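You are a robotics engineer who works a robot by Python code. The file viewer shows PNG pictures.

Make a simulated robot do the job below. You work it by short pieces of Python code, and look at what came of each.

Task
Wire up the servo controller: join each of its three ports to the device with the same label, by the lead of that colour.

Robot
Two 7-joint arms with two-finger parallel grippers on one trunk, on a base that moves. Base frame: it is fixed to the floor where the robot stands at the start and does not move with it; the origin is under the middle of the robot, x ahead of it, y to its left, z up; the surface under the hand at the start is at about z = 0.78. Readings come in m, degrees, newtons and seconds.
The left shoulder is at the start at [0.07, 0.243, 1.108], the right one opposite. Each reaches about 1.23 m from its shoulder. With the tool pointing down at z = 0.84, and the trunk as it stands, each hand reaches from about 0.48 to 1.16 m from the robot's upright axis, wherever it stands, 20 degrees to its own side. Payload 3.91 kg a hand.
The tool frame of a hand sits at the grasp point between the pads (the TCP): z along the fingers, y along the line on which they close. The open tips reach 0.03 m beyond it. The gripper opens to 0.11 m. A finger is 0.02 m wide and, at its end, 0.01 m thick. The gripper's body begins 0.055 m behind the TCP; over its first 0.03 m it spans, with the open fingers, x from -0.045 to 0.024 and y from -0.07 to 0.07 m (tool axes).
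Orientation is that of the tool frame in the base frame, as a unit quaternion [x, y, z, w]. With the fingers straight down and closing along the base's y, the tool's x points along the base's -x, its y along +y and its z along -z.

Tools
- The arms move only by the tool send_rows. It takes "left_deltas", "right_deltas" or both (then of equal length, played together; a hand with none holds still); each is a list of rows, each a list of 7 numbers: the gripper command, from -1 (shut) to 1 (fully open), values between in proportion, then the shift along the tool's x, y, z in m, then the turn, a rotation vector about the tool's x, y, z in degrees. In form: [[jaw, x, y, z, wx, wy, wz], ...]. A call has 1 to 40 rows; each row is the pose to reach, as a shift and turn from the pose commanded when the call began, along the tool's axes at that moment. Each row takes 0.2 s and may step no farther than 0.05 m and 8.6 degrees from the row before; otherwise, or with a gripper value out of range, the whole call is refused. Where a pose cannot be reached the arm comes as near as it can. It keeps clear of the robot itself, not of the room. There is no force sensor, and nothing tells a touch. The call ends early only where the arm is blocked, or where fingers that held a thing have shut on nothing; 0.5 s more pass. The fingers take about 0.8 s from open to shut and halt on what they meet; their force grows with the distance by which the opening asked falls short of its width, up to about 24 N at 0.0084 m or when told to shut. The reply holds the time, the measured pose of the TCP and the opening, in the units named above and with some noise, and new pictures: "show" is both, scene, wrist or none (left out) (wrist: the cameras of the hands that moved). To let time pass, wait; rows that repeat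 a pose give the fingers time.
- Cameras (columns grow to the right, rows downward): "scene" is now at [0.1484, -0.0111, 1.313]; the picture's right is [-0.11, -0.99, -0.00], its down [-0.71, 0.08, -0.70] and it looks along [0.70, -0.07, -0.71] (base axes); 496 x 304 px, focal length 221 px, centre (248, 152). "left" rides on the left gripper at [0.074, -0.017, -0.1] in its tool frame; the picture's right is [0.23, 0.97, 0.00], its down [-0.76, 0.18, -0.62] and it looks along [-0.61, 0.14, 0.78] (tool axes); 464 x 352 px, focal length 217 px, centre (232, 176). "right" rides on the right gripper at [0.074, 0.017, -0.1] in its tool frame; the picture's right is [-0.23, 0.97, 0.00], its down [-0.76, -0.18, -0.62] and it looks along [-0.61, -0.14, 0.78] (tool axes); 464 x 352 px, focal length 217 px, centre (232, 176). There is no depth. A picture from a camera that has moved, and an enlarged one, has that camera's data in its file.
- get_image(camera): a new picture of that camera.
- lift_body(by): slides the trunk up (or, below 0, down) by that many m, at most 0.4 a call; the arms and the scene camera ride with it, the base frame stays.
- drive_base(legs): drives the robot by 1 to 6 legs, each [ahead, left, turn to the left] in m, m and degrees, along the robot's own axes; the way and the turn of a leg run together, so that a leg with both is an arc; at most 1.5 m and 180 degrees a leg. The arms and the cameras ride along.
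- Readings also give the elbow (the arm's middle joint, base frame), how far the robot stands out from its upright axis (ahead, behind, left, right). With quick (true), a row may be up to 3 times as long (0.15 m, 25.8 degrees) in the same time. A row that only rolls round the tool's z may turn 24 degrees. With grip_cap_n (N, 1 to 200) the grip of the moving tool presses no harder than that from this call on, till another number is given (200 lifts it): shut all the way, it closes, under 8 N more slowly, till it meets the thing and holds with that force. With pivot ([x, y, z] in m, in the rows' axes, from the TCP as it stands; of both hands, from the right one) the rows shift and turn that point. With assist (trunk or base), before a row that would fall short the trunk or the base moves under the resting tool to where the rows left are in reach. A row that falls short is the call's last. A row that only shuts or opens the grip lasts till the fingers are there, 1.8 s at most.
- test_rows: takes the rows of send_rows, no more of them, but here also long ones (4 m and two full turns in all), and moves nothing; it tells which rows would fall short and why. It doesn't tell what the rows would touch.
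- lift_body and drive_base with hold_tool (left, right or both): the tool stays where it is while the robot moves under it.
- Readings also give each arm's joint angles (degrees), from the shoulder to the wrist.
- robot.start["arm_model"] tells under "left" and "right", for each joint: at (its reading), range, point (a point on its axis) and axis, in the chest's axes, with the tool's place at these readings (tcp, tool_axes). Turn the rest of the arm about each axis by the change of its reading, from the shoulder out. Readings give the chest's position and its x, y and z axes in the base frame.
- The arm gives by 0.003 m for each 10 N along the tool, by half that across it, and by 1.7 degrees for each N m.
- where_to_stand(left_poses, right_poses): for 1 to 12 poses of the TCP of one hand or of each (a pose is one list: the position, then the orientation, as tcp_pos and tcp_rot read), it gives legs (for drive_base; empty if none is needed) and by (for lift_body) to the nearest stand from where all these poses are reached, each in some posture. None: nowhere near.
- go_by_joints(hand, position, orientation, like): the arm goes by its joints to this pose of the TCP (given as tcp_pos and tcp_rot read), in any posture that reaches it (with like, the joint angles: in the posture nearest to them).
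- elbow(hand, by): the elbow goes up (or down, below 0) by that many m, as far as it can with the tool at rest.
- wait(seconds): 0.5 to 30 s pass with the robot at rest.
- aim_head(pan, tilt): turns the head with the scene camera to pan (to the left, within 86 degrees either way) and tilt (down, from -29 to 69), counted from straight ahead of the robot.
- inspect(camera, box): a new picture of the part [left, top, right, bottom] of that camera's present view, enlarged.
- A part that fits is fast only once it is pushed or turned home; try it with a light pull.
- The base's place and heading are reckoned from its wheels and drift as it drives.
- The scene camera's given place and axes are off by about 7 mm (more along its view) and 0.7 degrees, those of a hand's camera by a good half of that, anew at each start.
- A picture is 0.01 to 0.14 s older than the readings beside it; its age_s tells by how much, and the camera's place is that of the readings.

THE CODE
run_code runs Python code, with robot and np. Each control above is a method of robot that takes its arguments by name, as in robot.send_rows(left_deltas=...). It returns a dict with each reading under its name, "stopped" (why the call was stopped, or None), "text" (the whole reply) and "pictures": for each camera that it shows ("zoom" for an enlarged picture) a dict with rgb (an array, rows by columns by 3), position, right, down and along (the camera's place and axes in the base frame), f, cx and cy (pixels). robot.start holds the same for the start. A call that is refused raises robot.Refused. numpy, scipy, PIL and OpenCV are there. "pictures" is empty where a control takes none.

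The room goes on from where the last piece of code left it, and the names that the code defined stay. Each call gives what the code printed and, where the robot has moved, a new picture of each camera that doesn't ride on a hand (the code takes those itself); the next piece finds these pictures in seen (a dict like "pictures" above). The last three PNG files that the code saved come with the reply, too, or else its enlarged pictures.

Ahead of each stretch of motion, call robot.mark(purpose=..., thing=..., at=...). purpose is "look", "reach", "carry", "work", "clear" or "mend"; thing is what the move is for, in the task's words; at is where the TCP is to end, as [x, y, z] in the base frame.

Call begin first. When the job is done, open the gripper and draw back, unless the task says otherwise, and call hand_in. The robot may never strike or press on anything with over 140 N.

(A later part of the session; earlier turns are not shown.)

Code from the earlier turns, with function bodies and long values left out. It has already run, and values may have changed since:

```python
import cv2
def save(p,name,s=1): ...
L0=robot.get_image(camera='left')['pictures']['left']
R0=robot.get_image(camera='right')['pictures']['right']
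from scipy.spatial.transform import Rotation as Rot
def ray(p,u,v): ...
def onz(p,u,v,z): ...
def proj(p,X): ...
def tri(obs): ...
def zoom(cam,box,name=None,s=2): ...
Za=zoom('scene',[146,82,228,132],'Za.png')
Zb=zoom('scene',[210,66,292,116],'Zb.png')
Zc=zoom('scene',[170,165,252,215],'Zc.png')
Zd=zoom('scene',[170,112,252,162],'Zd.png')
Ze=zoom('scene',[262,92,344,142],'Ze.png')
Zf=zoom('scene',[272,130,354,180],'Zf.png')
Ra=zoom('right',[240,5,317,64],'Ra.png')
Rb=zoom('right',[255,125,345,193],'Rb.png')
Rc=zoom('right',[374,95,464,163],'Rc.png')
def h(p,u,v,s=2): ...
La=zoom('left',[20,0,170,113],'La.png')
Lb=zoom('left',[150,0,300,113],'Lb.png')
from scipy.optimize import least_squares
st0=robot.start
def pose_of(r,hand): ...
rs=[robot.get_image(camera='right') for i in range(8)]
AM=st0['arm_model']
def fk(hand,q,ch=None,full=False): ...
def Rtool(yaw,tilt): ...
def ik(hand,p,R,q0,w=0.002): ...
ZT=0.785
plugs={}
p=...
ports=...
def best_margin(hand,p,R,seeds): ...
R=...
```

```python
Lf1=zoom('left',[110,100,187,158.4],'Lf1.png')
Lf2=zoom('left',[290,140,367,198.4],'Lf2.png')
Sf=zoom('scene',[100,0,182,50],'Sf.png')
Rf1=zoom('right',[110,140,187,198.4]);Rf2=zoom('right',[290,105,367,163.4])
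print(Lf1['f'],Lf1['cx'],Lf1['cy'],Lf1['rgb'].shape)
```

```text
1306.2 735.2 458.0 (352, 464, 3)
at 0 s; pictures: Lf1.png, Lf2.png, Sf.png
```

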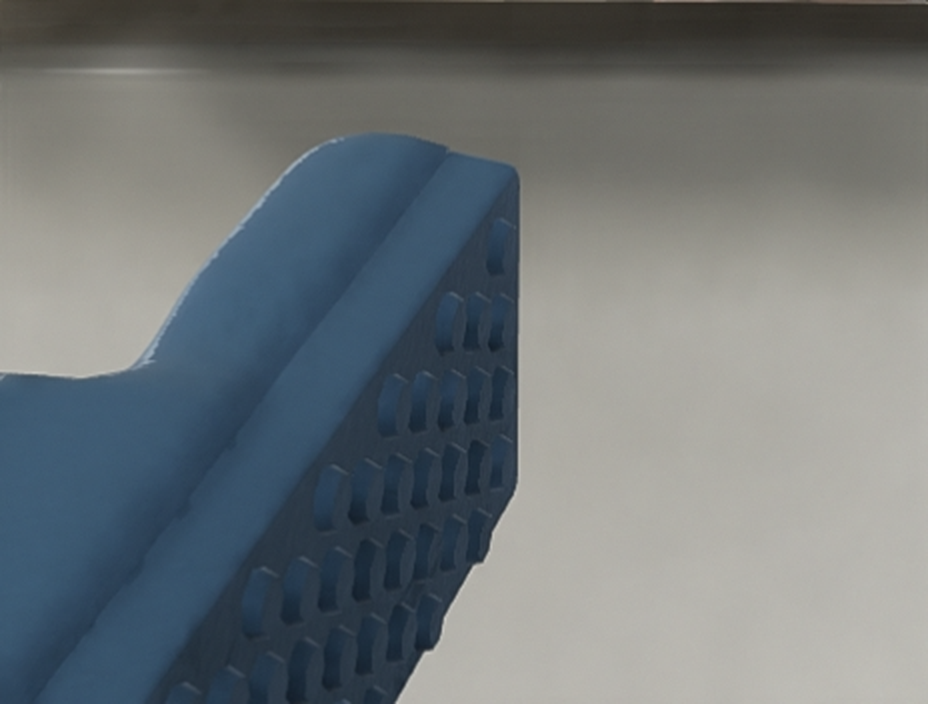

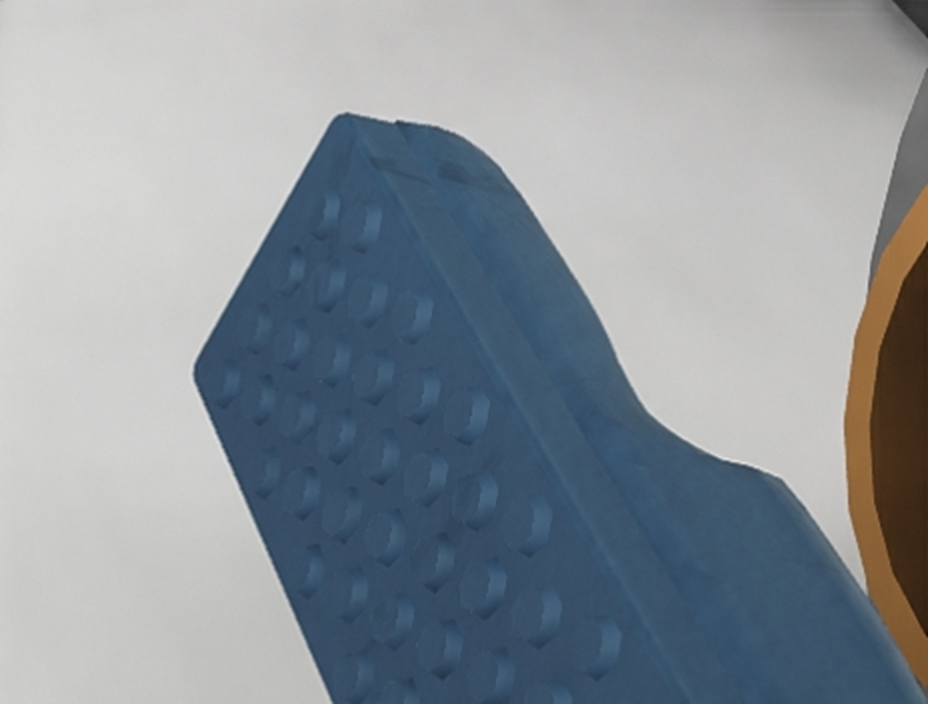

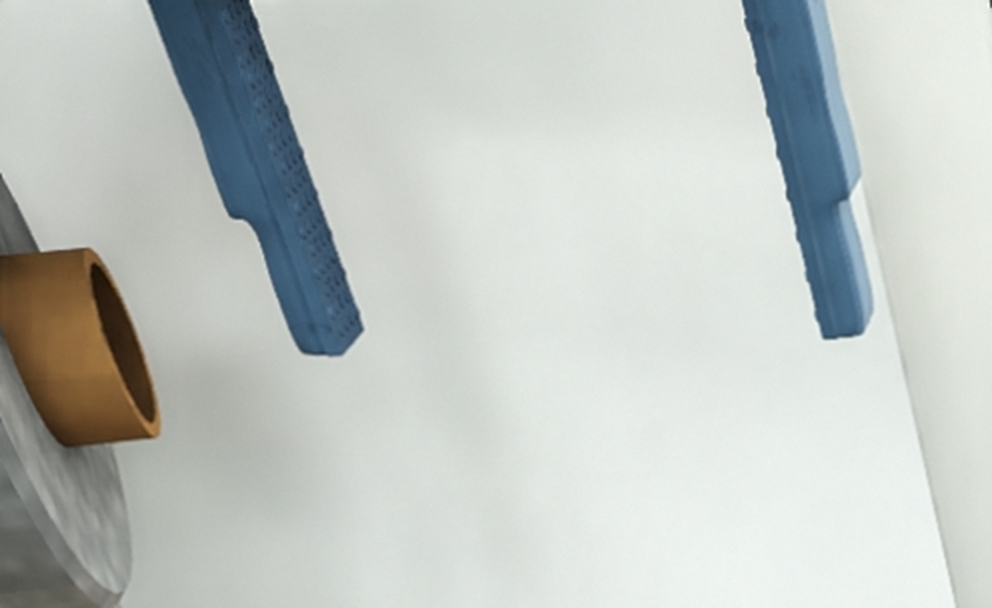

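```python
from scipy.interpolate import CubicSpline, PchipInterpolator
CMD={hd:dict(p=np.array(st0[hd+'_tcp_pos']),R=Rot.from_quat(st0[hd+'_tcp_rot']).as_matrix(),w=0.11) for hd in ('left','right')}
LOG=[]
def jaw(w): return float(np.clip(w/0.055-1,-1,1))
def yt(R):
    y=R[:,1];yaw=np.degrees(np.arctan2(-y[0],y[1]));a=np.array([np.cos(np.radians(yaw)),np.sin(np.radians(yaw)),0])
    return np.array([yaw,np.degrees(np.arctan2(R[:,2]@a,-R[2,2])),np.degrees(np.arcsin(y[2]))])
def plan(hand,wps,v=0.22,w=35,nmin=3,wopen=None,ease=True):
    """wps: list of (p,R); smooth spline from the commanded pose"""
    c=CMD[hand];P=[c['p']]+[np.array(x[0]) for x in wps];Rs=[c['R']]+[x[1] for x in wps]
    rv=np.array([Rot.from_matrix(c['R'].T@R).as_rotvec() for R in Rs]);P=np.array(P)
    dt=[max(np.linalg.norm(P[i+1]-P[i])/v,np.degrees(Rot.from_matrix(Rs[i].T@Rs[i+1]).magnitude())/w,1e-3) for i in range(len(P)-1)]
    T=np.r_[0,np.cumsum(dt)]
    sp=PchipInterpolator(T,np.c_[P,rv])
    n=max(nmin,int(np.ceil(T[-1]/0.2))+(1 if ease else 0))
    while True:
        wt=np.ones(n)
        if ease and n>=3:
            wt[0]=wt[-1]=0.45
            if n>=7: wt[0]=wt[-1]=0.3;wt[1]=wt[-2]=0.75
        s=np.cumsum(wt)/wt.sum();X=sp(s*T[-1]);X0=np.r_[[np.r_[P[0],0,0,0]],X]
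        RR=Rot.from_rotvec(X0[:,3:])
        if np.linalg.norm(np.diff(X0[:,:3],axis=0),axis=1).max()<0.049 and np.degrees((RR[:-1].inv()*RR[1:]).magnitude()).max()<8.4: break
        n+=1
    w1=c['w'] if wopen is None else wopen
    return [[jaw(c['w']+(w1-c['w'])*min(1,(i+1)/min(n,4)))]+list(map(float,c['R'].T@(x[:3]-c['p'])))+list(map(float,np.degrees(x[3:]))) for i,x in enumerate(X)]
def send(hand,rows,**kw):
    c=CMD[hand]
    r=robot.send_rows(**{hand+'_deltas':rows},show='wrist',**kw)
    l=rows[-1];c['p']=c['p']+c['R']@np.array(l[1:4]);c['R']=c['R']@Rot.from_rotvec(np.radians(l[4:7])).as_matrix();c['w']=(l[0]+1)*0.055
    p,R=pose_of(r,hand);LOG.append((hand,dict(c),r))
    print('stopped',r['stopped'],'t',r['time'],'rows',len(rows),'pos',p,'err mm',((p-c['p'])*1000).round(1),'ytr',yt(R).round(2),'cmd',yt(c['R']).round(2),'w',r[hand+'_width'],'q',r[hand+'_joint angles'],'elbow',r[hand+'_elbow'],'chest',r['chest position'])
    if r['stopped']: print(r['text'])
    return r
UP=np.array([0,0,1.])
def dirv(y): return np.array([np.cos(np.radians(y)),np.sin(np.radians(y)),0])
TH=30
c,y=plugs['rr'];R=Rtool(y,TH)
pre=c-(0.028+0.09)*R[:,2]
rows=plan('left',[([0.84,-0.02,1.05],Rtool(-45,20)),(pre,R)],wopen=0.045)
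print(pre,len(rows));print(robot.test_rows(left_deltas=rows)['text'])
```

```text
[ 0.8432 -0.2247  0.8952] 15
every row is in reach
at 0 s; pictures: scene
```

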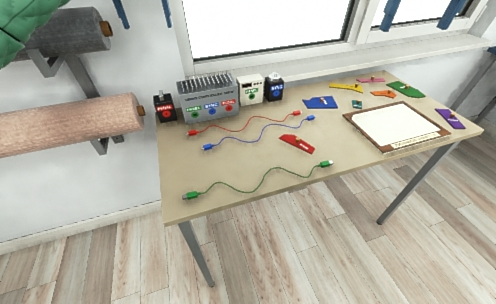

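```python
robot.mark(purpose='reach',thing='red lead, right plug',at=[float(x) for x in c-0.028*R[:,2]])
r1=send('left',rows)
L1=r1['pictures']['left'];save(L1,'L1.png',2)
p,Rr=pose_of(r1,'left');print(Rr.T@(L1['position']-p),Rr.T@L1['right'],Rr.T@L1['down'],Rr.T@L1['along'])
print(r1['text'])
S1=zoom('scene',[150,0,380,141],'S1.png')
```

```text
stopped None t 3.5 rows 15 pos [ 0.8396 -0.2229  0.8957] err mm [-3.6  1.8  0.5] ytr [-79.03  29.91   0.18] cmd [-79.14  30.     0.  ] w 0.0449 q [77.5, 12.0, -76.5, 82.7, 81.6, -69.0, -11.7] elbow [0.5973, 0.3186, 1.0008] chest [0.0092, -0.004, 1.1066]
[ 0.0722 -0.0144 -0.0997] [0.2262 0.974  0.0016] [-0.7602  0.1776 -0.6249] [-0.609   0.1402  0.7807]
time: 3.5
left_tcp_pos: [0.8396, -0.2229, 0.8957]
left_tcp_rot: [0.615, 0.745, -0.163, 0.2]
left_width: 0.0449
left_joint angles: [77.5, 12.0, -76.5, 82.7, 81.6, -69.0, -11.7]
left_elbow: [0.5973, 0.3186, 1.0008]
right_tcp_pos: [0.5971, -0.3775, 1.1944]
right_tcp_rot: [0.0, 1.0, 0.001, -0.001]
right_width: 0.1098
right_joint angles: [-14.3, 125.6, 30.4, 117.9, -54.3, 84.0, -139.9]
right_elbow: [0.1817, -0.6679, 1.4192]
left joints allow a turn about the tool's z of: [160.0, -190.0]
trunk travel left (down, up): [-0.553, 0.387]
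robot x, y, heading: [-0.0012, -0.0026, -0.1]
stands out: [0.895, 0.27, 0.403, 0.777]
chest position: [0.0092, -0.004, 1.1066]
chest axes: [[1.0, 0.0001, -0.0091], [-0.0001, 1.0, 0.0036], [0.0091, -0.0036, 1.0]]
head pan, tilt: [-6.2, 44.9]
at 4 s; pictures: scene, L1.png, S1.png
```

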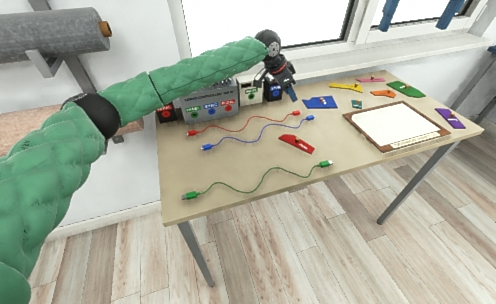

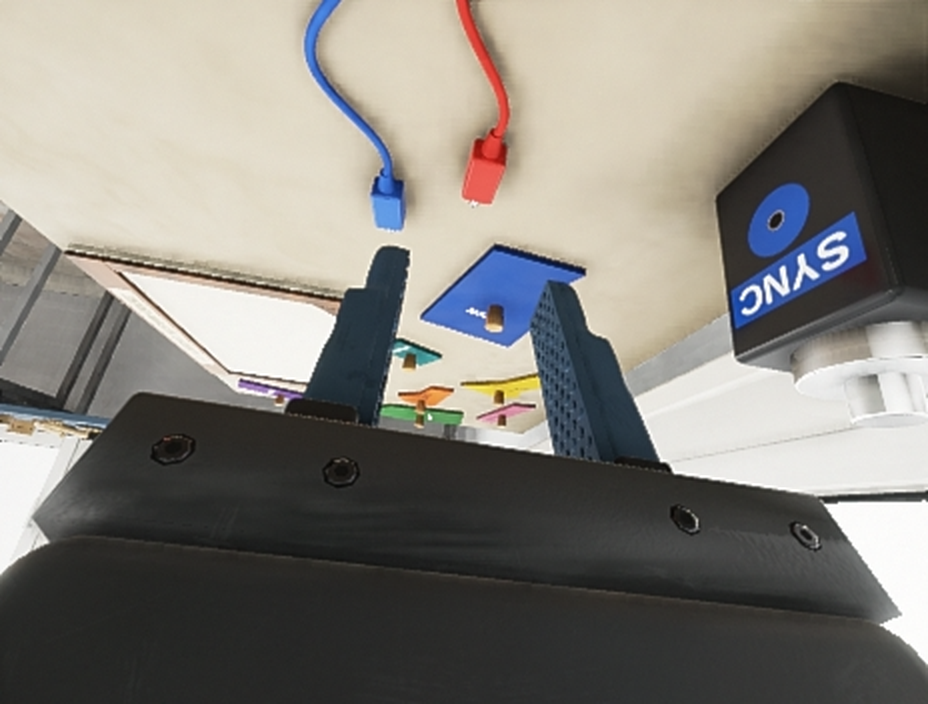

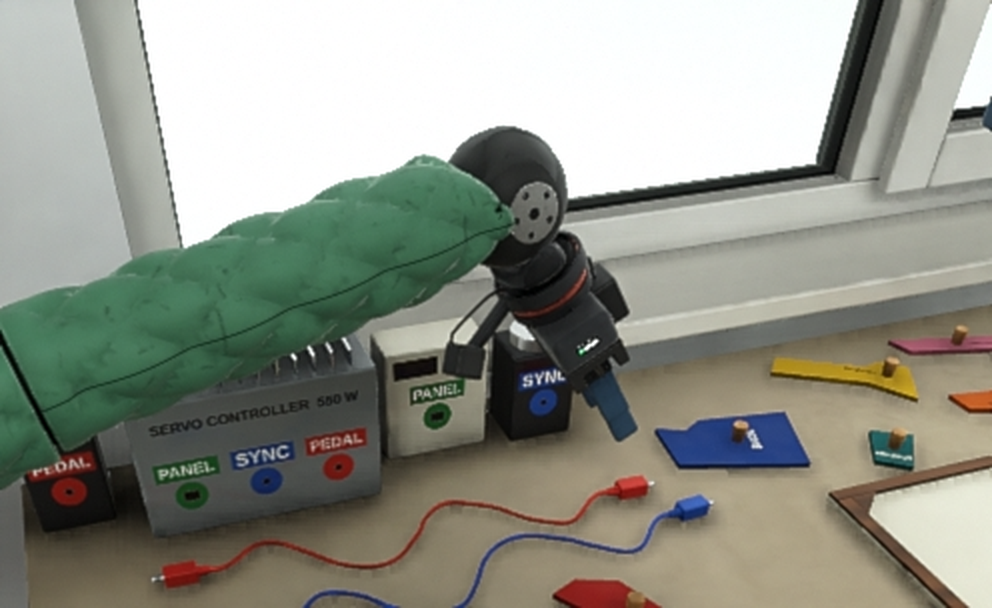

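```python
g=robot.get_image(camera='left');L1b=g['pictures']['left']
print(L1['position'],L1b['position'],L1['along'],L1b['along'],L1['right'],L1b['right'])
t=robot.test_rows(left_deltas=[[jaw(.045),0,0,0,0,0,0]]);print(t)
print(robot.get_image(camera='right')['pictures']['right']['position'],R0['position'])
print({k:v for k,v in seen['scene'].items() if k!='rgb'})
print(fk('left',r1['left_joint angles'],r1)[0],fk('left',st0['left_joint angles'],st0)[0])
L1a=zoom('left',[178,58,260,120.2],'L1a.png')
L1c=zoom('left',[345,80,464,170.3],'L1c.png')
L1d=zoom('left',[185,105,300,192.2],'L1d.png')
print(L1a['position'],L1d['position'])
```

```text
[ 0.8039 -0.1154  0.9461] [ 0.8039 -0.1154  0.9461] [ 0.3133 -0.8735 -0.3727] [ 0.3133 -0.8735 -0.3727] [ 0.9194  0.3771 -0.1111] [ 0.9194  0.3771 -0.1111]
{'stopped': None, 'text': 'every row is in reach', 'every row is in reach': '', 'pictures': {}}
[ 0.5221 -0.3605  1.2957] [ 0.5221 -0.3607  1.2959]
{'position': array([ 0.1487, -0.0141,  1.3133]), 'right': array([-0.1071, -0.9942, -0.0026]), 'down': array([-0.708 ,  0.0781, -0.7019]), 'along': array([ 0.6981, -0.0733, -0.7123]), 'f': 221.4, 'cx': 248.0, 'cy': 152.0, 'age_s': 0.037}
[ 0.8325 -0.222   0.9043] [0.874  0.2136 1.1404]
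[ 0.8039 -0.1154  0.9461] [ 0.8039 -0.1154  0.9461]
at 4 s; pictures: scene, L1a.png, L1c.png, L1d.png
```

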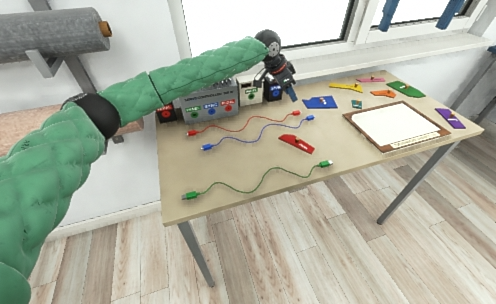

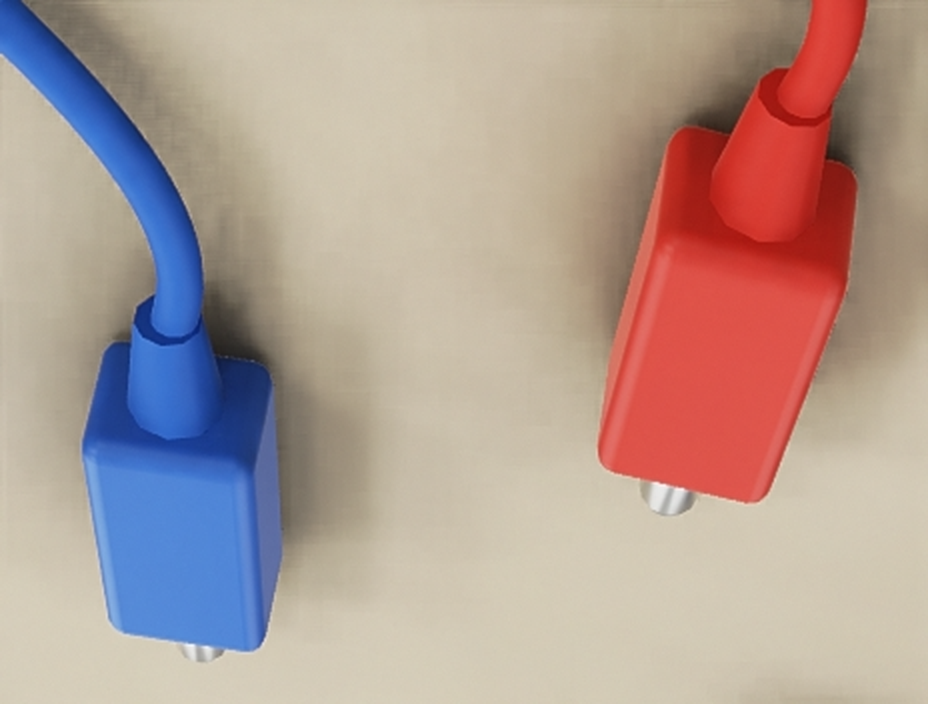

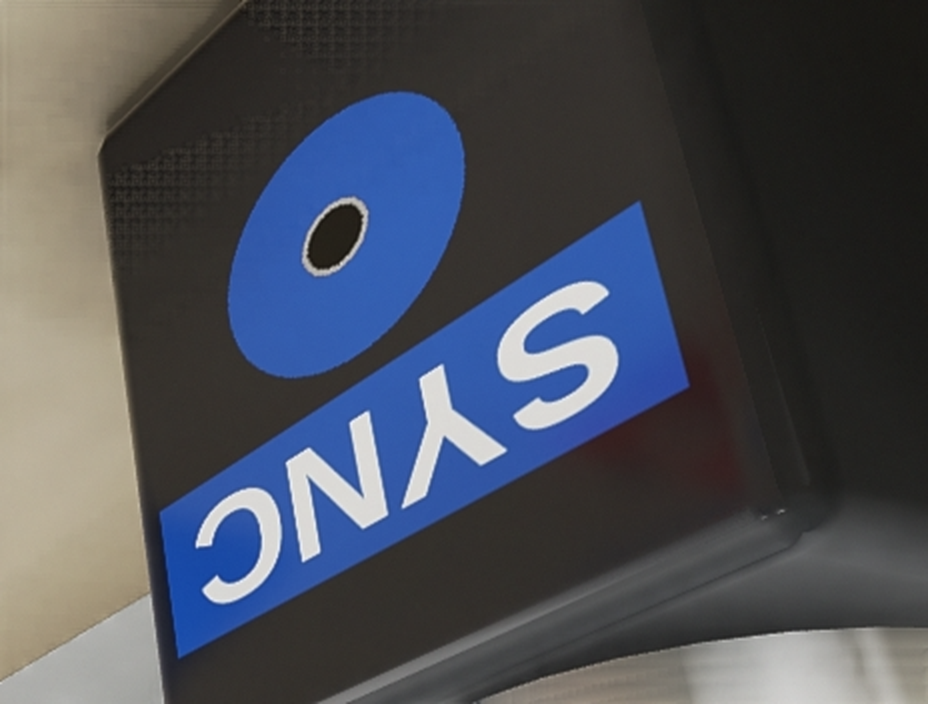

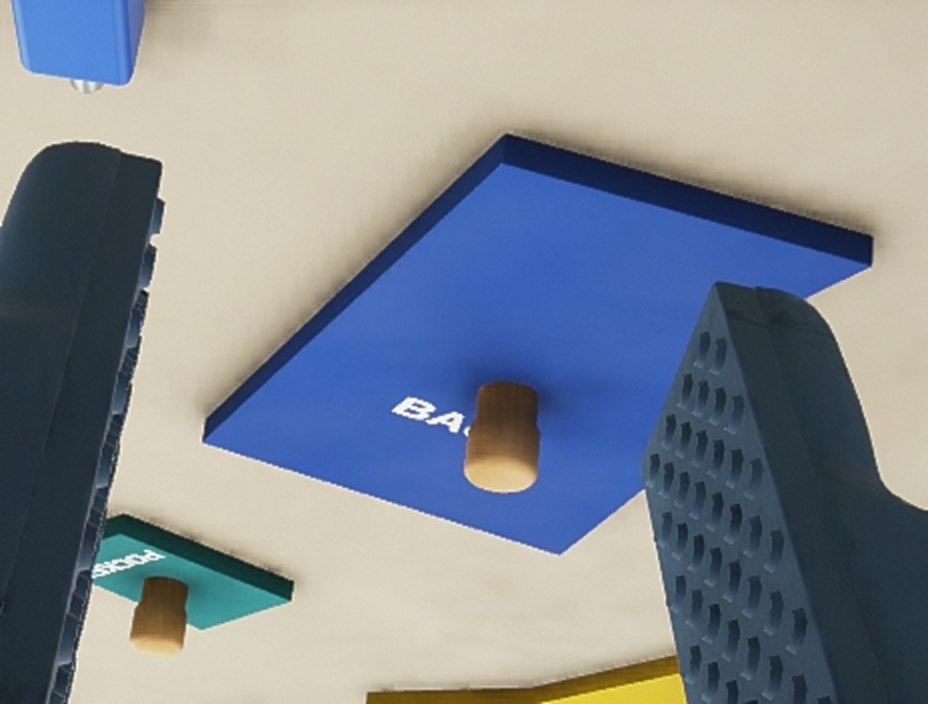

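```python
def camR(p):
    M=np.stack([p['right'],p['down'],p['along']],1);U,_,V=np.linalg.svd(M);return U@V
def mk_mount(sg):
    a=np.radians(13.04);b=np.arcsin(0.6225)
    r=np.array([sg*np.sin(a),np.cos(a),0]);hh=np.array([-np.cos(a),sg*np.sin(a),0])
    al=hh*np.sin(b)+UP*np.cos(b);return np.array([0.074,-sg*0.0171,-0.1]),np.stack([r,np.cross(al,r),al],1)
MNT={'left':mk_mount(1),'right':mk_mount(-1)}
def toolpose(p,hand):
    t,M=MNT[hand];R=camR(p)@M.T;return np.array(p['position'])-R@t,R
CAL={k:np.zeros(6) for k in ('scene','left','right')}
def cor(p,cam,cal=None):
    d=(cal or CAL)[cam];C=camR(p);C2=C@Rot.from_rotvec(d[3:]).as_matrix()
    q=dict(p);q['position']=np.array(p['position'])+C@d[:3];q['right'],q['down'],q['along']=C2.T;return q
OBS={}
def add(n,cam,p,u,v,sig=1.0,s=2): OBS.setdefault(n,[]).append((cam,p,u/s,v/s,sig))
def adds(n,*l):
    for x in l: add(n,*x)
S_,L_,R_='scene','left','right'
adds('dSYN',(S_,Zb,803,331),(R_,Rb,672,544),(L_,L1c,335,236))
adds('dSYN_TL',(S_,Zb,737,252),(L_,L1c,690,386));adds('dSYN_BL',(S_,Zb,733,301),(L_,L1c,640,201))
adds('dSYN_TR',(S_,Zb,886,225),(R_,Rb,612,661),(L_,L1c,178,658));adds('dSYN_BR',(S_,Zb,881,274),(R_,Rb,593,618),(L_,L1c,160,513))
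adds('back1',(S_,Ze,555,192),(R_,Rb,187,362),(L_,L1d,503,163));adds('back1b',(S_,Ze,555,206),(R_,Rb,186,352),(L_,L1d,507,134))
adds('back2',(S_,Ze,488,92),(R_,Rb,234,531),(L_,L1d,872,265));adds('back3',(S_,Ze,923,187),(L_,L1d,203,441));adds('back4',(S_,Ze,850,46),(L_,L1d,560,554))
adds('rr_boot',(S_,Ze,354,269),(R_,Rb,471,194),(L_,L1a,795,97));adds('br_boot',(S_,Ze,527,332),(R_,Rb,279,102),(L_,L1a,168,318))
adds('cPED',(S_,Zb,229,512),(R_,Rc,311,431));adds('cSYN',(S_,Zb,28,551),(R_,Rc,623,320),(S_,Za,801,357))
adds('gr_boot',(S_,Zf,558,433),(R_,Ra,541,274));adds('collar',(S_,Zf,484,288),(R_,Ra,574,624))
adds('fin1',(S_,Zb,263,183,2),(L_,La,144,155,2),(R_,Rc,605,720,10));adds('fin2',(S_,Zb,213,192,2),(L_,La,226,155,2),(R_,Rc,688,694,2));adds('fin3',(S_,Zb,161,200,2),(L_,La,308,155,2),(R_,Rc,773,667,2))
adds('dPED',(S_,Za,247,386),(L_,Lb,618,261,1.5));adds('dPED_TL',(S_,Za,122,306),(L_,Lb,738,286));adds('dPED_TR',(S_,Za,310,273),(L_,Lb,514,285))
TOBS=[] # (cam, pic, toolpic, hand, sx, y, u, v, sig)
TOBS+=[(L_,Lf1,Lf1,L_,1,-.055,520/2,167/2,1.5),(L_,Lf1,Lf1,L_,-1,-.055,517/2,492/2,1.5),(L_,Lf2,Lf2,L_,1,.055,340/2,110/2,1.5),(L_,Lf2,Lf2,L_,-1,.055,192/2,372/2,1.5),
 (L_,L1d,L1d,L_,1,-.0225,163/2,159/2,1.5),(L_,L1d,L1d,L_,1,.0225,715/2,280/2,1.5),(L_,L1d,L1d,L_,-1,.0225,642/2,467/2,1.5),
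 (S_,Sf,L0,L_,1,.055,343/2,357/2,1.5),(S_,Sf,L0,L_,-1,.055,365/2,331/2,1.5),(S_,Sf,L0,L_,1,-.055,823/2,340/2,1.5)]
def BA(verbose=True):
    global CAL,PTS,FING
    names=list(OBS);X0=[tri([(cor(p,c_),u,v) for c_,p,u,v,s in OBS[n]])[0] for n in names]
    def un(x): return {k:x[6*i:6*i+6] for i,k in enumerate(('scene','left','right'))},x[18:21],x[21:].reshape(-1,3)
    def f(x,det=False):
        cal,fg,X=un(x);res=[];D={};cache={}
        def cc(p,c_):
            if id(p) not in cache: cache[id(p)]=cor(p,c_,cal)
            return cache[id(p)]
        for n,P in zip(names,X):
            for c_,p,u,v,s in OBS[n]:
                e=proj(cc(p,c_),P)-[u,v];res+=list(e/s);D.setdefault(n,[]).append(e.round(1))
        for c_,p,tp,hd,sx,y,u,v,s in TOBS:
            t,R=toolpose(tp,hd);e=proj(cc(p,c_),t+R@[sx*fg[0],y+np.sign(y)*fg[1],fg[2]])-[u,v];res+=list(e/s);D.setdefault('tool',[]).append(e.round(1))
        for k,(a,b) in dict(scene=(.006,.5),left=(.003,.3),right=(.003,.3)).items(): res+=list(cal[k][:3]/a)+list(np.degrees(cal[k][3:])/b)
        res+=list((fg-[.01,0.0005,.03])/[.001,.001,.003])
        return D if det else np.array(res)
    s=least_squares(f,np.r_[CAL['scene'],CAL['left'],CAL['right'],.01,0,.03,np.ravel(X0)],loss='soft_l1',f_scale=2,x_scale=1e-3,max_nfev=30)
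    cal,FING,X=un(s.x);CAL=cal;PTS=dict(zip(names,X));D=f(s.x,True)
    for k in cal: print(k,cal[k][:3]*1000,np.degrees(cal[k][3:]))
    print('finger',FING,np.array(D['tool']).tolist(),'cost',s.cost)
    if verbose:
        for n in names: print(n,PTS[n],np.array(D[n]).tolist())
BA()
print(toolpose(L1,'left')[0],yt(toolpose(L1,'left')[1]))
```

```text
scene [-21.2422  -0.301    2.7597] [-0.37    0.5781  0.3535]
left [-2.8492 -0.9851  2.4867] [-0.0281 -0.0985 -0.145 ]
right [-1.631  -1.956  -3.3963] [-0.0256 -0.3622  1.0948]
finger [0.0097 0.0004 0.0307] [[-0.5, -0.1], [0.0, 0.2], [0.2, -0.0], [0.6, 0.6], [0.5, 1.3], [-0.8, -0.5], [-1.4, -0.4], [-0.0, 0.8], [-0.7, 0.5], [1.7, 1.0]] cost 54.50311571029022
dSYN [ 0.9604 -0.2083  0.8154] [[-0.0, 0.9], [0.4, 0.6], [-0.1, 0.1]]
dSYN_TL [ 0.9715 -0.1882  0.8418] [[4.5, -0.3], [-0.2, -0.0]]
dSYN_BL [ 0.9523 -0.1802  0.8349] [[-0.4, -0.7], [-0.2, -0.0]]
dSYN_TR [ 0.9659 -0.2351  0.852 ] [[0.5, -0.3], [1.1, 2.2], [-0.4, -0.7]]
dSYN_BR [ 0.9661 -0.2351  0.8335] [[-0.2, -0.4], [0.4, 1.3], [-0.4, -0.5]]
back1 [ 0.8891 -0.3294  0.7824] [[0.1, 0.1], [0.1, -0.0], [0.0, 0.1]]
back1b [ 0.8892 -0.3294  0.777 ] [[-1.6, -0.3], [-0.8, -0.3], [-0.1, 0.2]]
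back2 [ 0.9539 -0.324   0.7815] [[-1.5, 0.0], [-0.5, 0.5], [-0.4, -0.0]]
back3 [ 0.8784 -0.4566  0.7812] [[-0.3, 0.8], [0.1, 0.5]]
back4 [ 0.9719 -0.4684  0.7789] [[-0.0, 0.3], [0.0, 0.2]]
rr_boot [ 0.8512 -0.2496  0.7841] [[1.3, 0.5], [0.9, -3.4], [0.4, 0.4]]
br_boot [ 0.812  -0.2961  0.7847] [[1.1, -0.5], [0.5, -2.4], [0.4, 0.2]]
cPED [ 0.8779 -0.0035  0.8137] [[0.1, 0.2], [0.1, 0.1]]
cSYN [0.8641 0.0609 0.8138] [[-0.3, -0.1], [0.0, 0.0], [0.3, 0.1]]
gr_boot [ 0.5814 -0.2659  0.7796] [[-0.8, -0.6], [-0.5, -0.3]]
collar [ 0.6355 -0.2646  0.778 ] [[0.2, 0.2], [0.2, 0.1]]
fin1 [ 0.8807 -0.0195  0.9256] [[-1.1, -0.6], [0.0, -0.4], [-20.0, 1.0]]
fin2 [ 0.8757 -0.0018  0.9292] [[-6.5, -4.9], [0.9, -2.4], [-2.8, 0.6]]
fin3 [0.8725 0.0128 0.9291] [[-5.5, -4.6], [0.6, -1.8], [-2.5, 0.1]]
dPED [0.8532 0.2276 0.8245] [[-0.2, 0.0], [-0.4, -0.0]]
dPED_TL [0.8481 0.2539 0.8589] [[-0.3, 0.0], [-0.2, -0.0]]
dPED_TR [0.8602 0.2016 0.8583] [[-0.2, 0.1], [-0.2, 0.0]]
[ 0.8425 -0.2242  0.8967] [-79.0246  30.0997   0.1204]
at 4 s; pictures: none, as the robot has not moved
```

```python
for k in ('fin1','fin2','fin3'): OBS.pop(k)
def BA(verbose=True,pp=0.0003,pr=0.05):
    """pp,pr: sigma of per-stop pose error"""
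    global CAL,PTS,FING,DP
    names=list(OBS);X0=[tri([(cor(p,c_),u,v) for c_,p,u,v,s in OBS[n]])[0] for n in names]
    key=lambda p:tuple(np.round(p['position'],4))
    stops=sorted({key(p) for n in names for c_,p,u,v,s in OBS[n]});si={k:i for i,k in enumerate(stops)};ns=len(stops)
    cams=('scene','left','right')
    ob=[(cams.index(c_),si[key(p)],j,p,u,v,s) for j,n in enumerate(names) for c_,p,u,v,s in OBS[n]]
    ci,sj,pj=[np.array([o[k] for o in ob]) for k in range(3)]
    C=np.array([camR(o[3]) for o in ob]);O=np.array([o[3]['position'] for o in ob]);F=np.array([o[3]['f'] for o in ob]);UV=np.array([[o[4]-o[3]['cx'],o[5]-o[3]['cy']] for o in ob]);SG=np.array([o[6] for o in ob])
    def un(x): return x[:18].reshape(3,6),x[18:21],x[21:21+6*ns].reshape(-1,6),x[21+6*ns:].reshape(-1,3)
    def f(x,det=False):
        cal,fg,dp,X=un(x);d=cal[ci]+dp[sj]
        Y=np.einsum('nij,ni->nj',C,X[pj]-O)-d[:,:3];Y=Rot.from_rotvec(d[:,3:]).inv().apply(Y)
        E=F[:,None]*Y[:,:2]/Y[:,2:]-UV;res=list((E/SG[:,None]).ravel());T=[]
        for c_,p,tp,hd,sx,y,u,v,s in TOBS:
            t,R=toolpose(tp,hd);e=proj(cor(p,c_,dict(zip(cams,cal))),t+R@[sx*fg[0],y+np.sign(y)*fg[1],fg[2]])-[u,v];res+=list(e/s);T.append(e.round(1).tolist())
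        for k,(a,b) in enumerate([(.007,.5),(.003,.3),(.003,.3)]): res+=list(cal[k][:3]/a)+list(np.degrees(cal[k][3:])/b)
        res+=list((fg-[.01,0.0005,.03])/[.001,.001,.003])+list(dp[:,:3].ravel()/pp)+list(np.degrees(dp[:,3:]).ravel()/pr)
        return (E,T) if det else np.array(res)
    s=least_squares(f,np.r_[CAL['scene'],CAL['left'],CAL['right'],.01,0,.03,np.zeros(6*ns),np.ravel(X0)],method='lm')
    cal,FING,dp,X=un(s.x);CAL=dict(zip(cams,cal));PTS=dict(zip(names,X));E,T=f(s.x,True);DP=dict(zip(stops,dp))
    for k in CAL: print(k,CAL[k][:3]*1000,np.degrees(CAL[k][3:]))
    print('finger',FING,T,'cost',s.cost)
    if verbose:
        for k in DP: print(np.array(k),(DP[k][:3]*1000).round(2),np.degrees(DP[k][3:]).round(2))
        for j,n in enumerate(names): print(n,PTS[n],E[pj==j].round(1).tolist())
BA()
BA(pp=.002,pr=.2)
```

```text
scene [-1.9267  1.5258  6.0916] [-0.1371 -0.6549 -0.1951]
left [-3.1727 -0.9861  0.7642] [-0.278   0.0066 -0.1549]
right [-0.9387  0.5901 -4.8944] [0.0154 0.1082 0.2347]
finger [0.0098 0.0007 0.0299] [[-0.2, -0.3], [0.3, 0.0], [-0.1, -0.2], [-0.1, 0.2], [-0.4, 1.0], [0.6, -0.3], [-0.4, -0.4], [-0.4, 0.1], [-0.1, 0.0], [-0.2, -0.1]] cost 8.246882556192114
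[ 0.1484 -0.0111  1.313 ] [0.05 0.   0.04] [-0.    0.01  0.01]
[ 0.5221 -0.3607  1.2959] [-0.01  0.01 -0.05] [0.   0.   0.01]
[ 0.8039 -0.1154  0.9461] [ 0.03 -0.02 -0.02] [-0.01  0.   -0.  ]
[0.8106 0.1922 1.2332] [ 0.02 -0.   -0.  ] [0. 0. 0.]
dSYN [ 0.9537 -0.2033  0.8219] [[0.4, 0.6], [0.2, 0.1], [0.1, 0.1]]
dSYN_TL [ 0.9457 -0.1763  0.8583] [[0.0, -0.2], [-0.0, -0.0]]
dSYN_BL [ 0.9461 -0.1765  0.8403] [[0.3, -0.6], [-0.0, -0.2]]
dSYN_TR [ 0.96   -0.2296  0.8567] [[0.2, 0.4], [0.2, 0.3], [-0.0, -0.0]]
dSYN_BR [ 0.9601 -0.2296  0.8388] [[-0.2, -0.1], [-0.1, 0.0], [-0.0, -0.0]]
back1 [ 0.8873 -0.3242  0.7872] [[0.4, 0.0], [0.2, 0.2], [-0.0, -0.1]]
back1b [ 0.8874 -0.3242  0.7819] [[-1.1, -0.4], [-0.7, -0.1], [-0.2, -0.0]]
back2 [ 0.9502 -0.3177  0.7872] [[-0.4, -0.2], [-0.2, -0.1], [-0.1, 0.0]]
back3 [ 0.8769 -0.448   0.7868] [[-0.2, 0.6], [0.1, 0.4]]
back4 [ 0.967  -0.4565  0.7863] [[-0.0, 0.2], [0.0, 0.1]]
rr_boot [ 0.8499 -0.246   0.7886] [[0.3, -0.2], [0.1, -0.4], [0.1, 0.0]]
br_boot [ 0.8117 -0.2926  0.7883] [[0.1, -0.4], [-0.1, -0.3], [0.0, -0.1]]
cPED [ 0.8676 -0.0033  0.8216] [[0.1, 0.1], [0.1, 0.1]]
cSYN [0.8528 0.0598 0.822 ] [[-0.2, -0.0], [0.1, 0.1], [0.4, 0.2]]
gr_boot [ 0.5798 -0.2665  0.7865] [[-0.4, -0.3], [-0.3, -0.2]]
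collar [ 0.6334 -0.2643  0.7846] [[0.5, 0.4], [0.3, 0.2]]
dPED [0.8541 0.2286 0.8231] [[0.0, -0.0], [0.1, -0.0]]
dPED_TL [0.8488 0.255  0.8575] [[0.0, -0.0], [0.0, 0.0]]
dPED_TR [0.861  0.2022 0.8572] [[0.0, -0.0], [0.0, -0.0]]
scene [-1.8414  1.1524  6.3879] [-0.1497 -0.6788 -0.1987]
left [-3.0317 -0.7263  0.8198] [-0.1905 -0.0421 -0.1549]
right [-0.2197  0.3631 -3.2017] [0.0242 0.0598 0.1781]
finger [0.0097 0.0007 0.0299] [[-0.2, -0.3], [0.4, 0.0], [-0.1, -0.2], [0.1, 0.3], [-0.4, 1.0], [0.4, -0.4], [-0.5, -0.4], [-0.2, 0.1], [0.1, 0.0], [-0.0, -0.1]] cost 7.08931884891776
[ 0.1484 -0.0111  1.313 ] [ 0.57 -0.09  0.8 ] [-0.02 -0.02  0.03]
[ 0.5221 -0.3607  1.2959] [-0.1   0.16 -1.42] [0.01 0.03 0.08]
[ 0.8039 -0.1154  0.9461] [ 0.47 -0.74 -0.18] [-0.08  0.01 -0.03]
[0.8106 0.1922 1.2332] [ 0.   -0.03  0.03] [0. 0. 0.]
dSYN [ 0.9539 -0.203   0.8214] [[0.3, 0.6], [0.2, 0.1], [0.1, 0.1]]
dSYN_TL [ 0.9467 -0.1763  0.8573] [[0.0, -0.1], [-0.0, -0.0]]
dSYN_BL [ 0.9469 -0.1763  0.8394] [[0.3, -0.5], [-0.0, -0.1]]
dSYN_TR [ 0.9603 -0.2293  0.8561] [[0.1, 0.4], [0.2, 0.3], [-0.0, -0.0]]
dSYN_BR [ 0.9603 -0.2292  0.8383] [[-0.3, -0.1], [-0.1, 0.0], [-0.0, -0.0]]
back1 [ 0.8875 -0.3238  0.7867] [[0.5, 0.0], [0.3, 0.2], [0.0, -0.1]]
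back1b [ 0.8876 -0.3238  0.7814] [[-1.0, -0.4], [-0.7, -0.1], [-0.2, -0.0]]
back2 [ 0.9504 -0.3174  0.7867] [[-0.3, -0.2], [-0.2, -0.1], [-0.0, -0.0]]
back3 [ 0.877  -0.4473  0.7865] [[-0.1, 0.5], [0.1, 0.3]]
back4 [ 0.9669 -0.4557  0.7859] [[-0.0, 0.1], [0.0, 0.0]]
rr_boot [ 0.8501 -0.2456  0.7881] [[0.2, -0.1], [0.0, -0.4], [0.1, 0.0]]
br_boot [ 0.8119 -0.2922  0.7879] [[0.1, -0.3], [-0.0, -0.2], [0.0, -0.0]]
cPED [ 0.8676 -0.0032  0.8215] [[0.0, 0.1], [0.0, 0.0]]
cSYN [0.8528 0.0598 0.8219] [[-0.3, -0.1], [0.0, 0.1], [0.3, 0.1]]
gr_boot [ 0.5799 -0.2661  0.7867] [[-0.3, -0.3], [-0.2, -0.1]]
collar [ 0.6335 -0.2639  0.7846] [[0.5, 0.4], [0.4, 0.2]]
dPED [0.8537 0.2283 0.8233] [[0.1, -0.0], [0.1, -0.0]]
dPED_TL [0.8485 0.2547 0.8577] [[-0.1, 0.0], [-0.1, -0.0]]
dPED_TR [0.8607 0.2019 0.8574] [[0.0, -0.0], [0.0, -0.0]]
at 4 s; pictures: none, as the robot has not moved
```

```python
BA(False)
from scipy.spatial import ConvexHull
from scipy.ndimage import map_coordinates, gaussian_filter
_i=np.arange(150)+.5;_z=1-2*_i/150;_ph=np.pi*(1+5**.5)*_i
SPH=np.r_[np.c_[np.sqrt(1-_z**2)*np.cos(_ph),np.sqrt(1-_z**2)*np.sin(_ph),_z]]
_o=np.abs(np.array([[np.cos(a)*np.cos(b),np.sin(a)*np.cos(b),np.sin(b)] for a in np.linspace(0,np.pi/2,5) for b in np.linspace(0,np.pi/2,5)]))
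SG8=np.array([[a,b,c_] for a in(-1,1) for b in(-1,1) for c_ in(-1,1)])
_t=np.linspace(0,2*np.pi,32,endpoint=False)
def circ(x,r): return np.c_[np.full(32,x),r*np.cos(_t),r*np.sin(_t)]
def parts(D):
    L,W,H,r=D['L'],D['W'],D['H'],D['r']
    box=np.concatenate([s*(np.array([L/2-r,W/2-r,H/2-r])+r*_o) for s in SG8])
    boot=np.r_[circ(-L/2,D['b0']),circ(-L/2-D['bl'],D['b1'])]
    if 'pr' in D: pin=np.r_[circ(L/2,D['pr']),circ(L/2+D['pl']-D['pc'],D['pr']),circ(L/2+D['pl'],D['pt'])]
    else:
        q=lambda x,a,b:np.array([[x,s*a/2,t*b/2] for s in(-1,1) for t in(-1,1)])
        pin=np.r_[q(L/2,D['pw'],D['ph']),q(L/2+D['pl']-D['pc'],D['pw'],D['ph']),q(L/2+D['pl'],D['pw']-2*D['pt'],D['ph']-2*D['pt'])]
    return [box,boot,pin]
DR=dict(L=.030,W=.016,H=.016,r=.002,b0=.0043,b1=.003,bl=.011,pr=.0027,pl=.010,pc=.002,pt=.0015)
def chroma(im,col):
    im=im.astype(float);R_,G_,B_=im[...,0],im[...,1],im[...,2]
    return {'r':R_-G_,'b':B_-R_,'g':G_-R_}[col]
def sdist(P2,E):
    eq=ConvexHull(P2).equations;return (E@eq[:,:2].T+eq[:,2]).max(1)
def samples(P2,step=3):
    V=P2[ConvexHull(P2).vertices];V=np.r_[V,V[:1]];d=np.diff(V,axis=0);l=np.linalg.norm(d,axis=1);s=np.r_[0,np.cumsum(l)]
    t=np.arange(0,s[-1],step);i=np.searchsorted(s,t,'right')-1
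    return V[i]+d[i]*((t-s[i])/l[i])[:,None],np.c_[d[i,1],-d[i,0]]/l[i,None]
def edges(p,S,N,col,k,thr=4):
    ts=np.arange(-k-1.5,k+1.51,0.25);Q=S[:,None]+N[:,None]*ts[None,:,None]
    mc=lambda a:map_coordinates(gaussian_filter(a,0.6),[Q[...,1]-.5,Q[...,0]-.5],order=3,mode='nearest')
    if col: g=-np.gradient(mc(chroma(p['rgb'],col)),0.25,axis=1)
    else: g=np.sqrt(sum(np.gradient(mc(p['rgb'][...,j].astype(float)),0.25,axis=1)**2 for j in range(3)))
    i=g[:,6:-6].argmax(1)+6;ar=np.arange(len(S));pk=g[ar,i]
    w=np.clip(g-pk[:,None]*.4,0,None)*(np.abs(np.arange(len(ts))[None]-i[:,None])<=6);t=(w*ts).sum(1)/(w.sum(1)+1e-9)
    H_,W_=p['rgb'].shape[:2];ok=(pk>thr)&(S[:,0]>2)&(S[:,0]<W_-2)&(S[:,1]>2)&(S[:,1]<H_-2)
    return (S+N*t[:,None])[ok]
def PR(x): return Rot.from_euler('ZYX',x[3:6],degrees=True).as_matrix()
def fit_plug(views,x0,D,col,free=(),prior=(1,1,1,100,.3,.3),ks=(10,5,2.5,2),use=(0,1,2),name=None,xp=None):
    """views: (corrected pic, weight, exclusion polygons); x: centre, yaw, pitch(down+), roll"""
    D=dict(D);x=np.r_[x0,[D[k] for k in free]].astype(float);xp=np.r_[x0 if xp is None else xp,x[6:]]
    def model(x):
        D2=dict(D);D2.update(zip(free,x[6:]));return [P@PR(x).T+x[:3] for P in parts(D2)]
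    for k in ks:
        M=model(x);EE=[]
        for p,w,ex in views:
            P2=[proj(p,P) for P in M]
            for j in use:
                if j==2 and k>3: continue
                S,N=samples(P2[j],2.5);ok=np.ones(len(S),bool)
                for j2 in range(3):
                    if j2!=j and not(j==0 and j2==2): ok&=sdist(P2[j2],S)>2.5
                if j==1:
                    e=M[1][32:];cen=e.mean(0);ax=PR(x)[:,0];ok&=sdist(proj(p,np.r_[cen+(e-cen)*.85,e-ax*.006]),S)>0.5
                for poly in ex: ok&=sdist(np.array(poly,float),S)>2
                if ok.sum(): EE.append((p,w,j,edges(p,S[ok],N[ok],col if j<2 else None,k)))
        def f(x):
            M=model(x)
            return np.concatenate([w*sdist(proj(p,M[j]),E) for p,w,j,E in EE if len(E)]+[3*(x[:6]-xp[:6])/prior,(x[6:]-xp[6:])/.001])
        s=least_squares(f,x,loss='cauchy' if k<4 else 'soft_l1',f_scale=max(.6,k/4),x_scale=np.r_[[1e-3]*3,[1]*3,[1e-3]*len(free)],diff_step=None);x=s.x
    D.update(zip(free,x[6:]));print('plug',x[:6],'med res',np.median(np.abs(s.fun)).round(2),len(s.fun),{k:round(D[k]*1000,2) for k in free})
    if name:
        ims=[]
        for p,w,ex in views:
            P2=[proj(p,P) for P in model(x)];A=np.concatenate(P2);c0=(A.min(0)+A.max(0))/2;hs=(A.max(0)-A.min(0)).max()*.62;sc=(700 if len(views)==1 else 460)/(2*hs)
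            T=lambda Q:((Q-(c0-hs))*sc-.5)
            im=cv2.warpAffine(p['rgb'],np.array([[sc,0,(.5-c0[0]+hs)*sc-.5],[0,sc,(.5-c0[1]+hs)*sc-.5]]),(int(2*hs*sc+.5),)*2,flags=cv2.INTER_CUBIC)
            for Q in P2: cv2.polylines(im,[(T(Q[ConvexHull(Q).vertices])*16).astype(np.int32)],True,(255,255,0),1,cv2.LINE_AA,4)
            for p_,w_,j,E in EE:
                if p_ is p:
                    for e in T(E): cv2.circle(im,(int(e[0]+.5),int(e[1]+.5)),1,(0,0,0),-1)
            ims.append(im)
        save(np.concatenate(ims,1),name)
    return x[:6],D
x0=np.r_[PTS['rr_boot']+dirv(-78)*.026,-78,0,0]
V=[(cor(L1a,L_),1,[]),(cor(Ze,S_),.7,[]),(cor(Rb,R_),.7,[])]
xrr,DR1=fit_plug(V,x0,DR,'r',free=list(DR),name='f1.png')
xbr,DR2=fit_plug(V,np.r_[PTS['br_boot']+dirv(-72)*.026,-72,0,0],DR,'b',free=list(DR),name='f2.png')
```

```text
scene [-1.9267  1.5258  6.0916] [-0.1371 -0.6549 -0.1951]
left [-3.1727 -0.9861  0.7642] [-0.278   0.0066 -0.1549]
right [-0.9387  0.5901 -4.8944] [0.0154 0.1082 0.2347]
finger [0.0098 0.0007 0.0299] [[-0.2, -0.3], [0.3, 0.0], [-0.1, -0.2], [-0.1, 0.2], [-0.4, 1.0], [0.6, -0.3], [-0.4, -0.4], [-0.4, 0.1], [-0.1, 0.0], [-0.2, -0.1]] cost 8.246882556199681
plug [  0.8545  -0.2692   0.7887 -78.765   -0.0116  -0.0155] med res 0.14 400 {'L': np.float64(27.7), 'W': np.float64(15.95), 'H': np.float64(14.06), 'r': np.float64(2.1), 'b0': np.float64(4.51), 'b1': np.float64(3.01), 'bl': np.float64(9.68), 'pr': np.float64(2.59), 'pl': np.float64(9.04), 'pc': np.float64(1.34), 'pt': np.float64(1.51)}
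plug [  0.8187  -0.3154   0.7886 -72.6969  -0.0162   0.0138] med res 0.12 361 {'L': np.float64(27.59), 'W': np.float64(15.94), 'H': np.float64(14.14), 'r': np.float64(2.14), 'b0': np.float64(4.49), 'b1': np.float64(2.94), 'bl': np.float64(10.1), 'pr': np.float64(1.79), 'pl': np.float64(8.88), 'pc': np.float64(2.02), 'pt': np.float64(1.73)}
at 4 s; pictures: f1.png, f2.png
```

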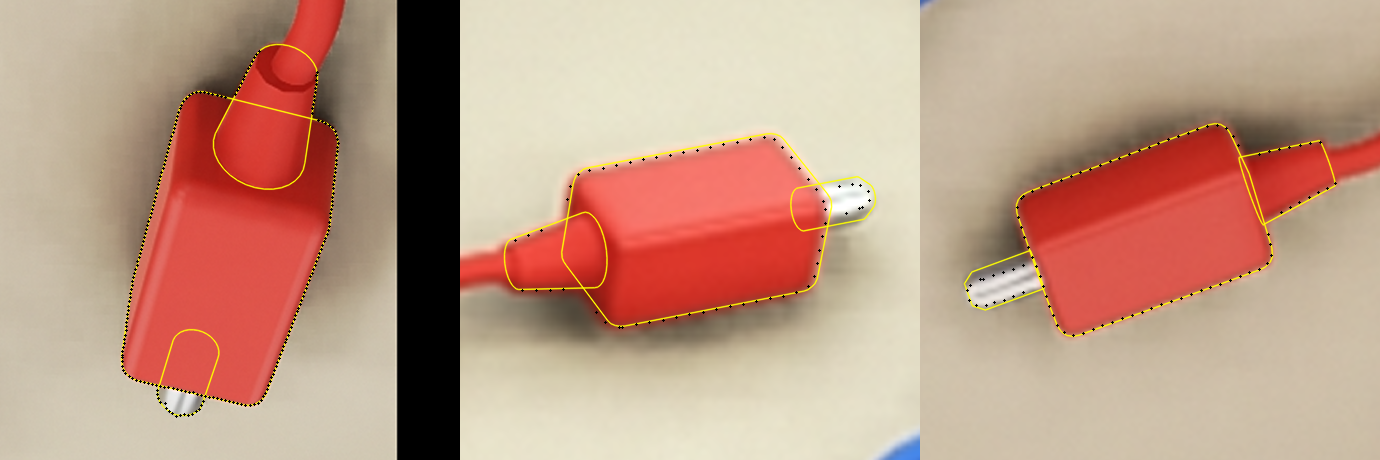

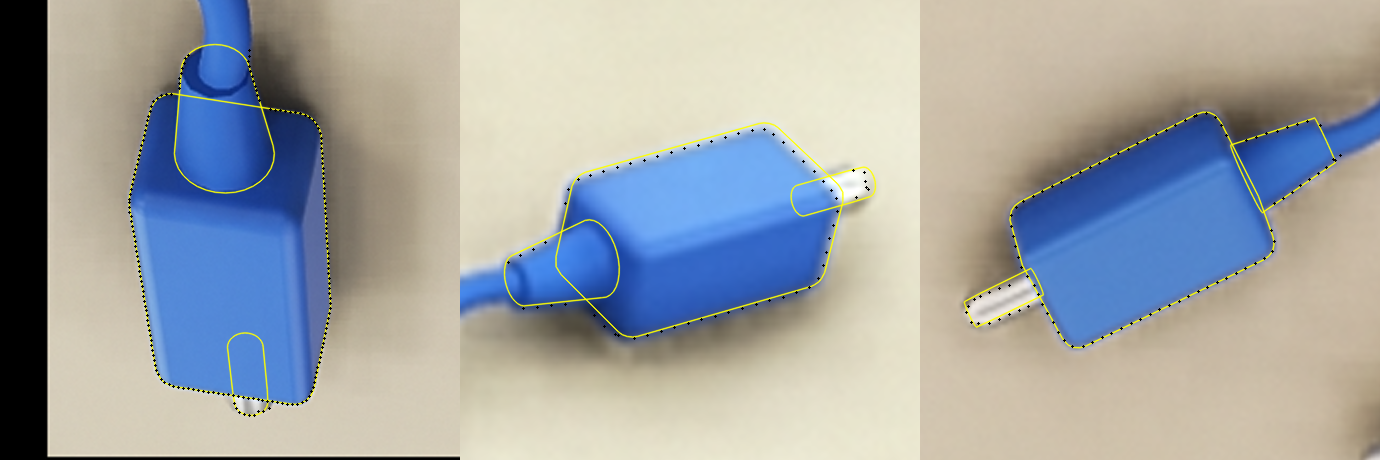

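```python
DR=dict(L=.028,W=.016,H=.014,r=.0021,b0=.0045,b1=.003,bl=.010,pr=.0025,pl=.009,pc=.0018,pt=.0014)
def cur(hand):
    p=robot.get_image(camera=hand)['pictures'][hand];return toolpose(p,hand)
def tocmd(hand,wps):
    """true poses -> command poses, by the present offset"""
    t,R=cur(hand);c=CMD[hand];dp=c['p']-t;dR=c['R']@R.T
    return [(np.array(p)+dp,dR@Rr) for p,Rr in wps]
def grasp_pose(x,D,clear=.0013,fwd=.002):
    R=Rtool(x[3],TH);tip=x[:3]+dirv(x[3])*fwd+UP*(-D['H']/2+clear+.01*np.sin(np.radians(TH)))
    return tip-.03*R[:,2],R
gp,gR=grasp_pose(xrr,DR,clear=.002)
r2=send('left',plan('left',tocmd('left',[(gp,gR)]),v=.09,wopen=.036))
L2=r2['pictures']['left'];save(L2,'L2.png',2)
t,R=toolpose(L2,'left');print(t,(t-gp)*1000,yt(R))
def zoom_at(cam,X,w=78,name=None,s=2):
    p=cor(robot.get_image(camera=cam)['pictures'][cam],cam);u,v=proj(p,X);H_,W_=p['rgb'].shape[:2];hh=w*H_/W_
    l=np.clip(u-w/2,0,W_-w);t_=np.clip(v-hh/2,0,H_-hh)
    return zoom(cam,[l,t_,l+w,t_+hh],name,s)
L2a=zoom_at('left',xrr[:3],90)
x2,_=fit_plug([(cor(L2a,L_),1,[])],xrr,DR,'r',name='f1.png')
x1,_=fit_plug([(cor(L1a,L_),1,[])],xrr,DR,'r')
L2c=zoom_at('left',PTS['dSYN']+[0,0,.015],120,'L2c.png')
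```

```text
stopped None t 6.0 rows 6 pos [ 0.8498 -0.2561  0.8159] err mm [-2.8  0.9  2.8] ytr [-79.07  29.74   0.04] cmd [-78.88  29.9   -0.12] w 0.0357 q [73.8, 8.1, -79.0, 76.7, 78.9, -64.9, -14.1] elbow [0.5898, 0.2831, 0.9642] chest [0.0106, -0.0033, 1.1055]
[ 0.852  -0.2575  0.8171] [ 0.0271 -1.0296  2.3797] [-78.9334  29.9284   0.0335]
plug [  0.8555  -0.2704   0.7875 -78.6854   0.0262  -0.0597] med res 0.09 236 {}
plug [  0.8548  -0.27     0.7879 -78.7688  -0.0119  -0.2087] med res 0.14 233 {}
at 6 s; pictures: scene, L2.png, f1.png, L2c.png
```

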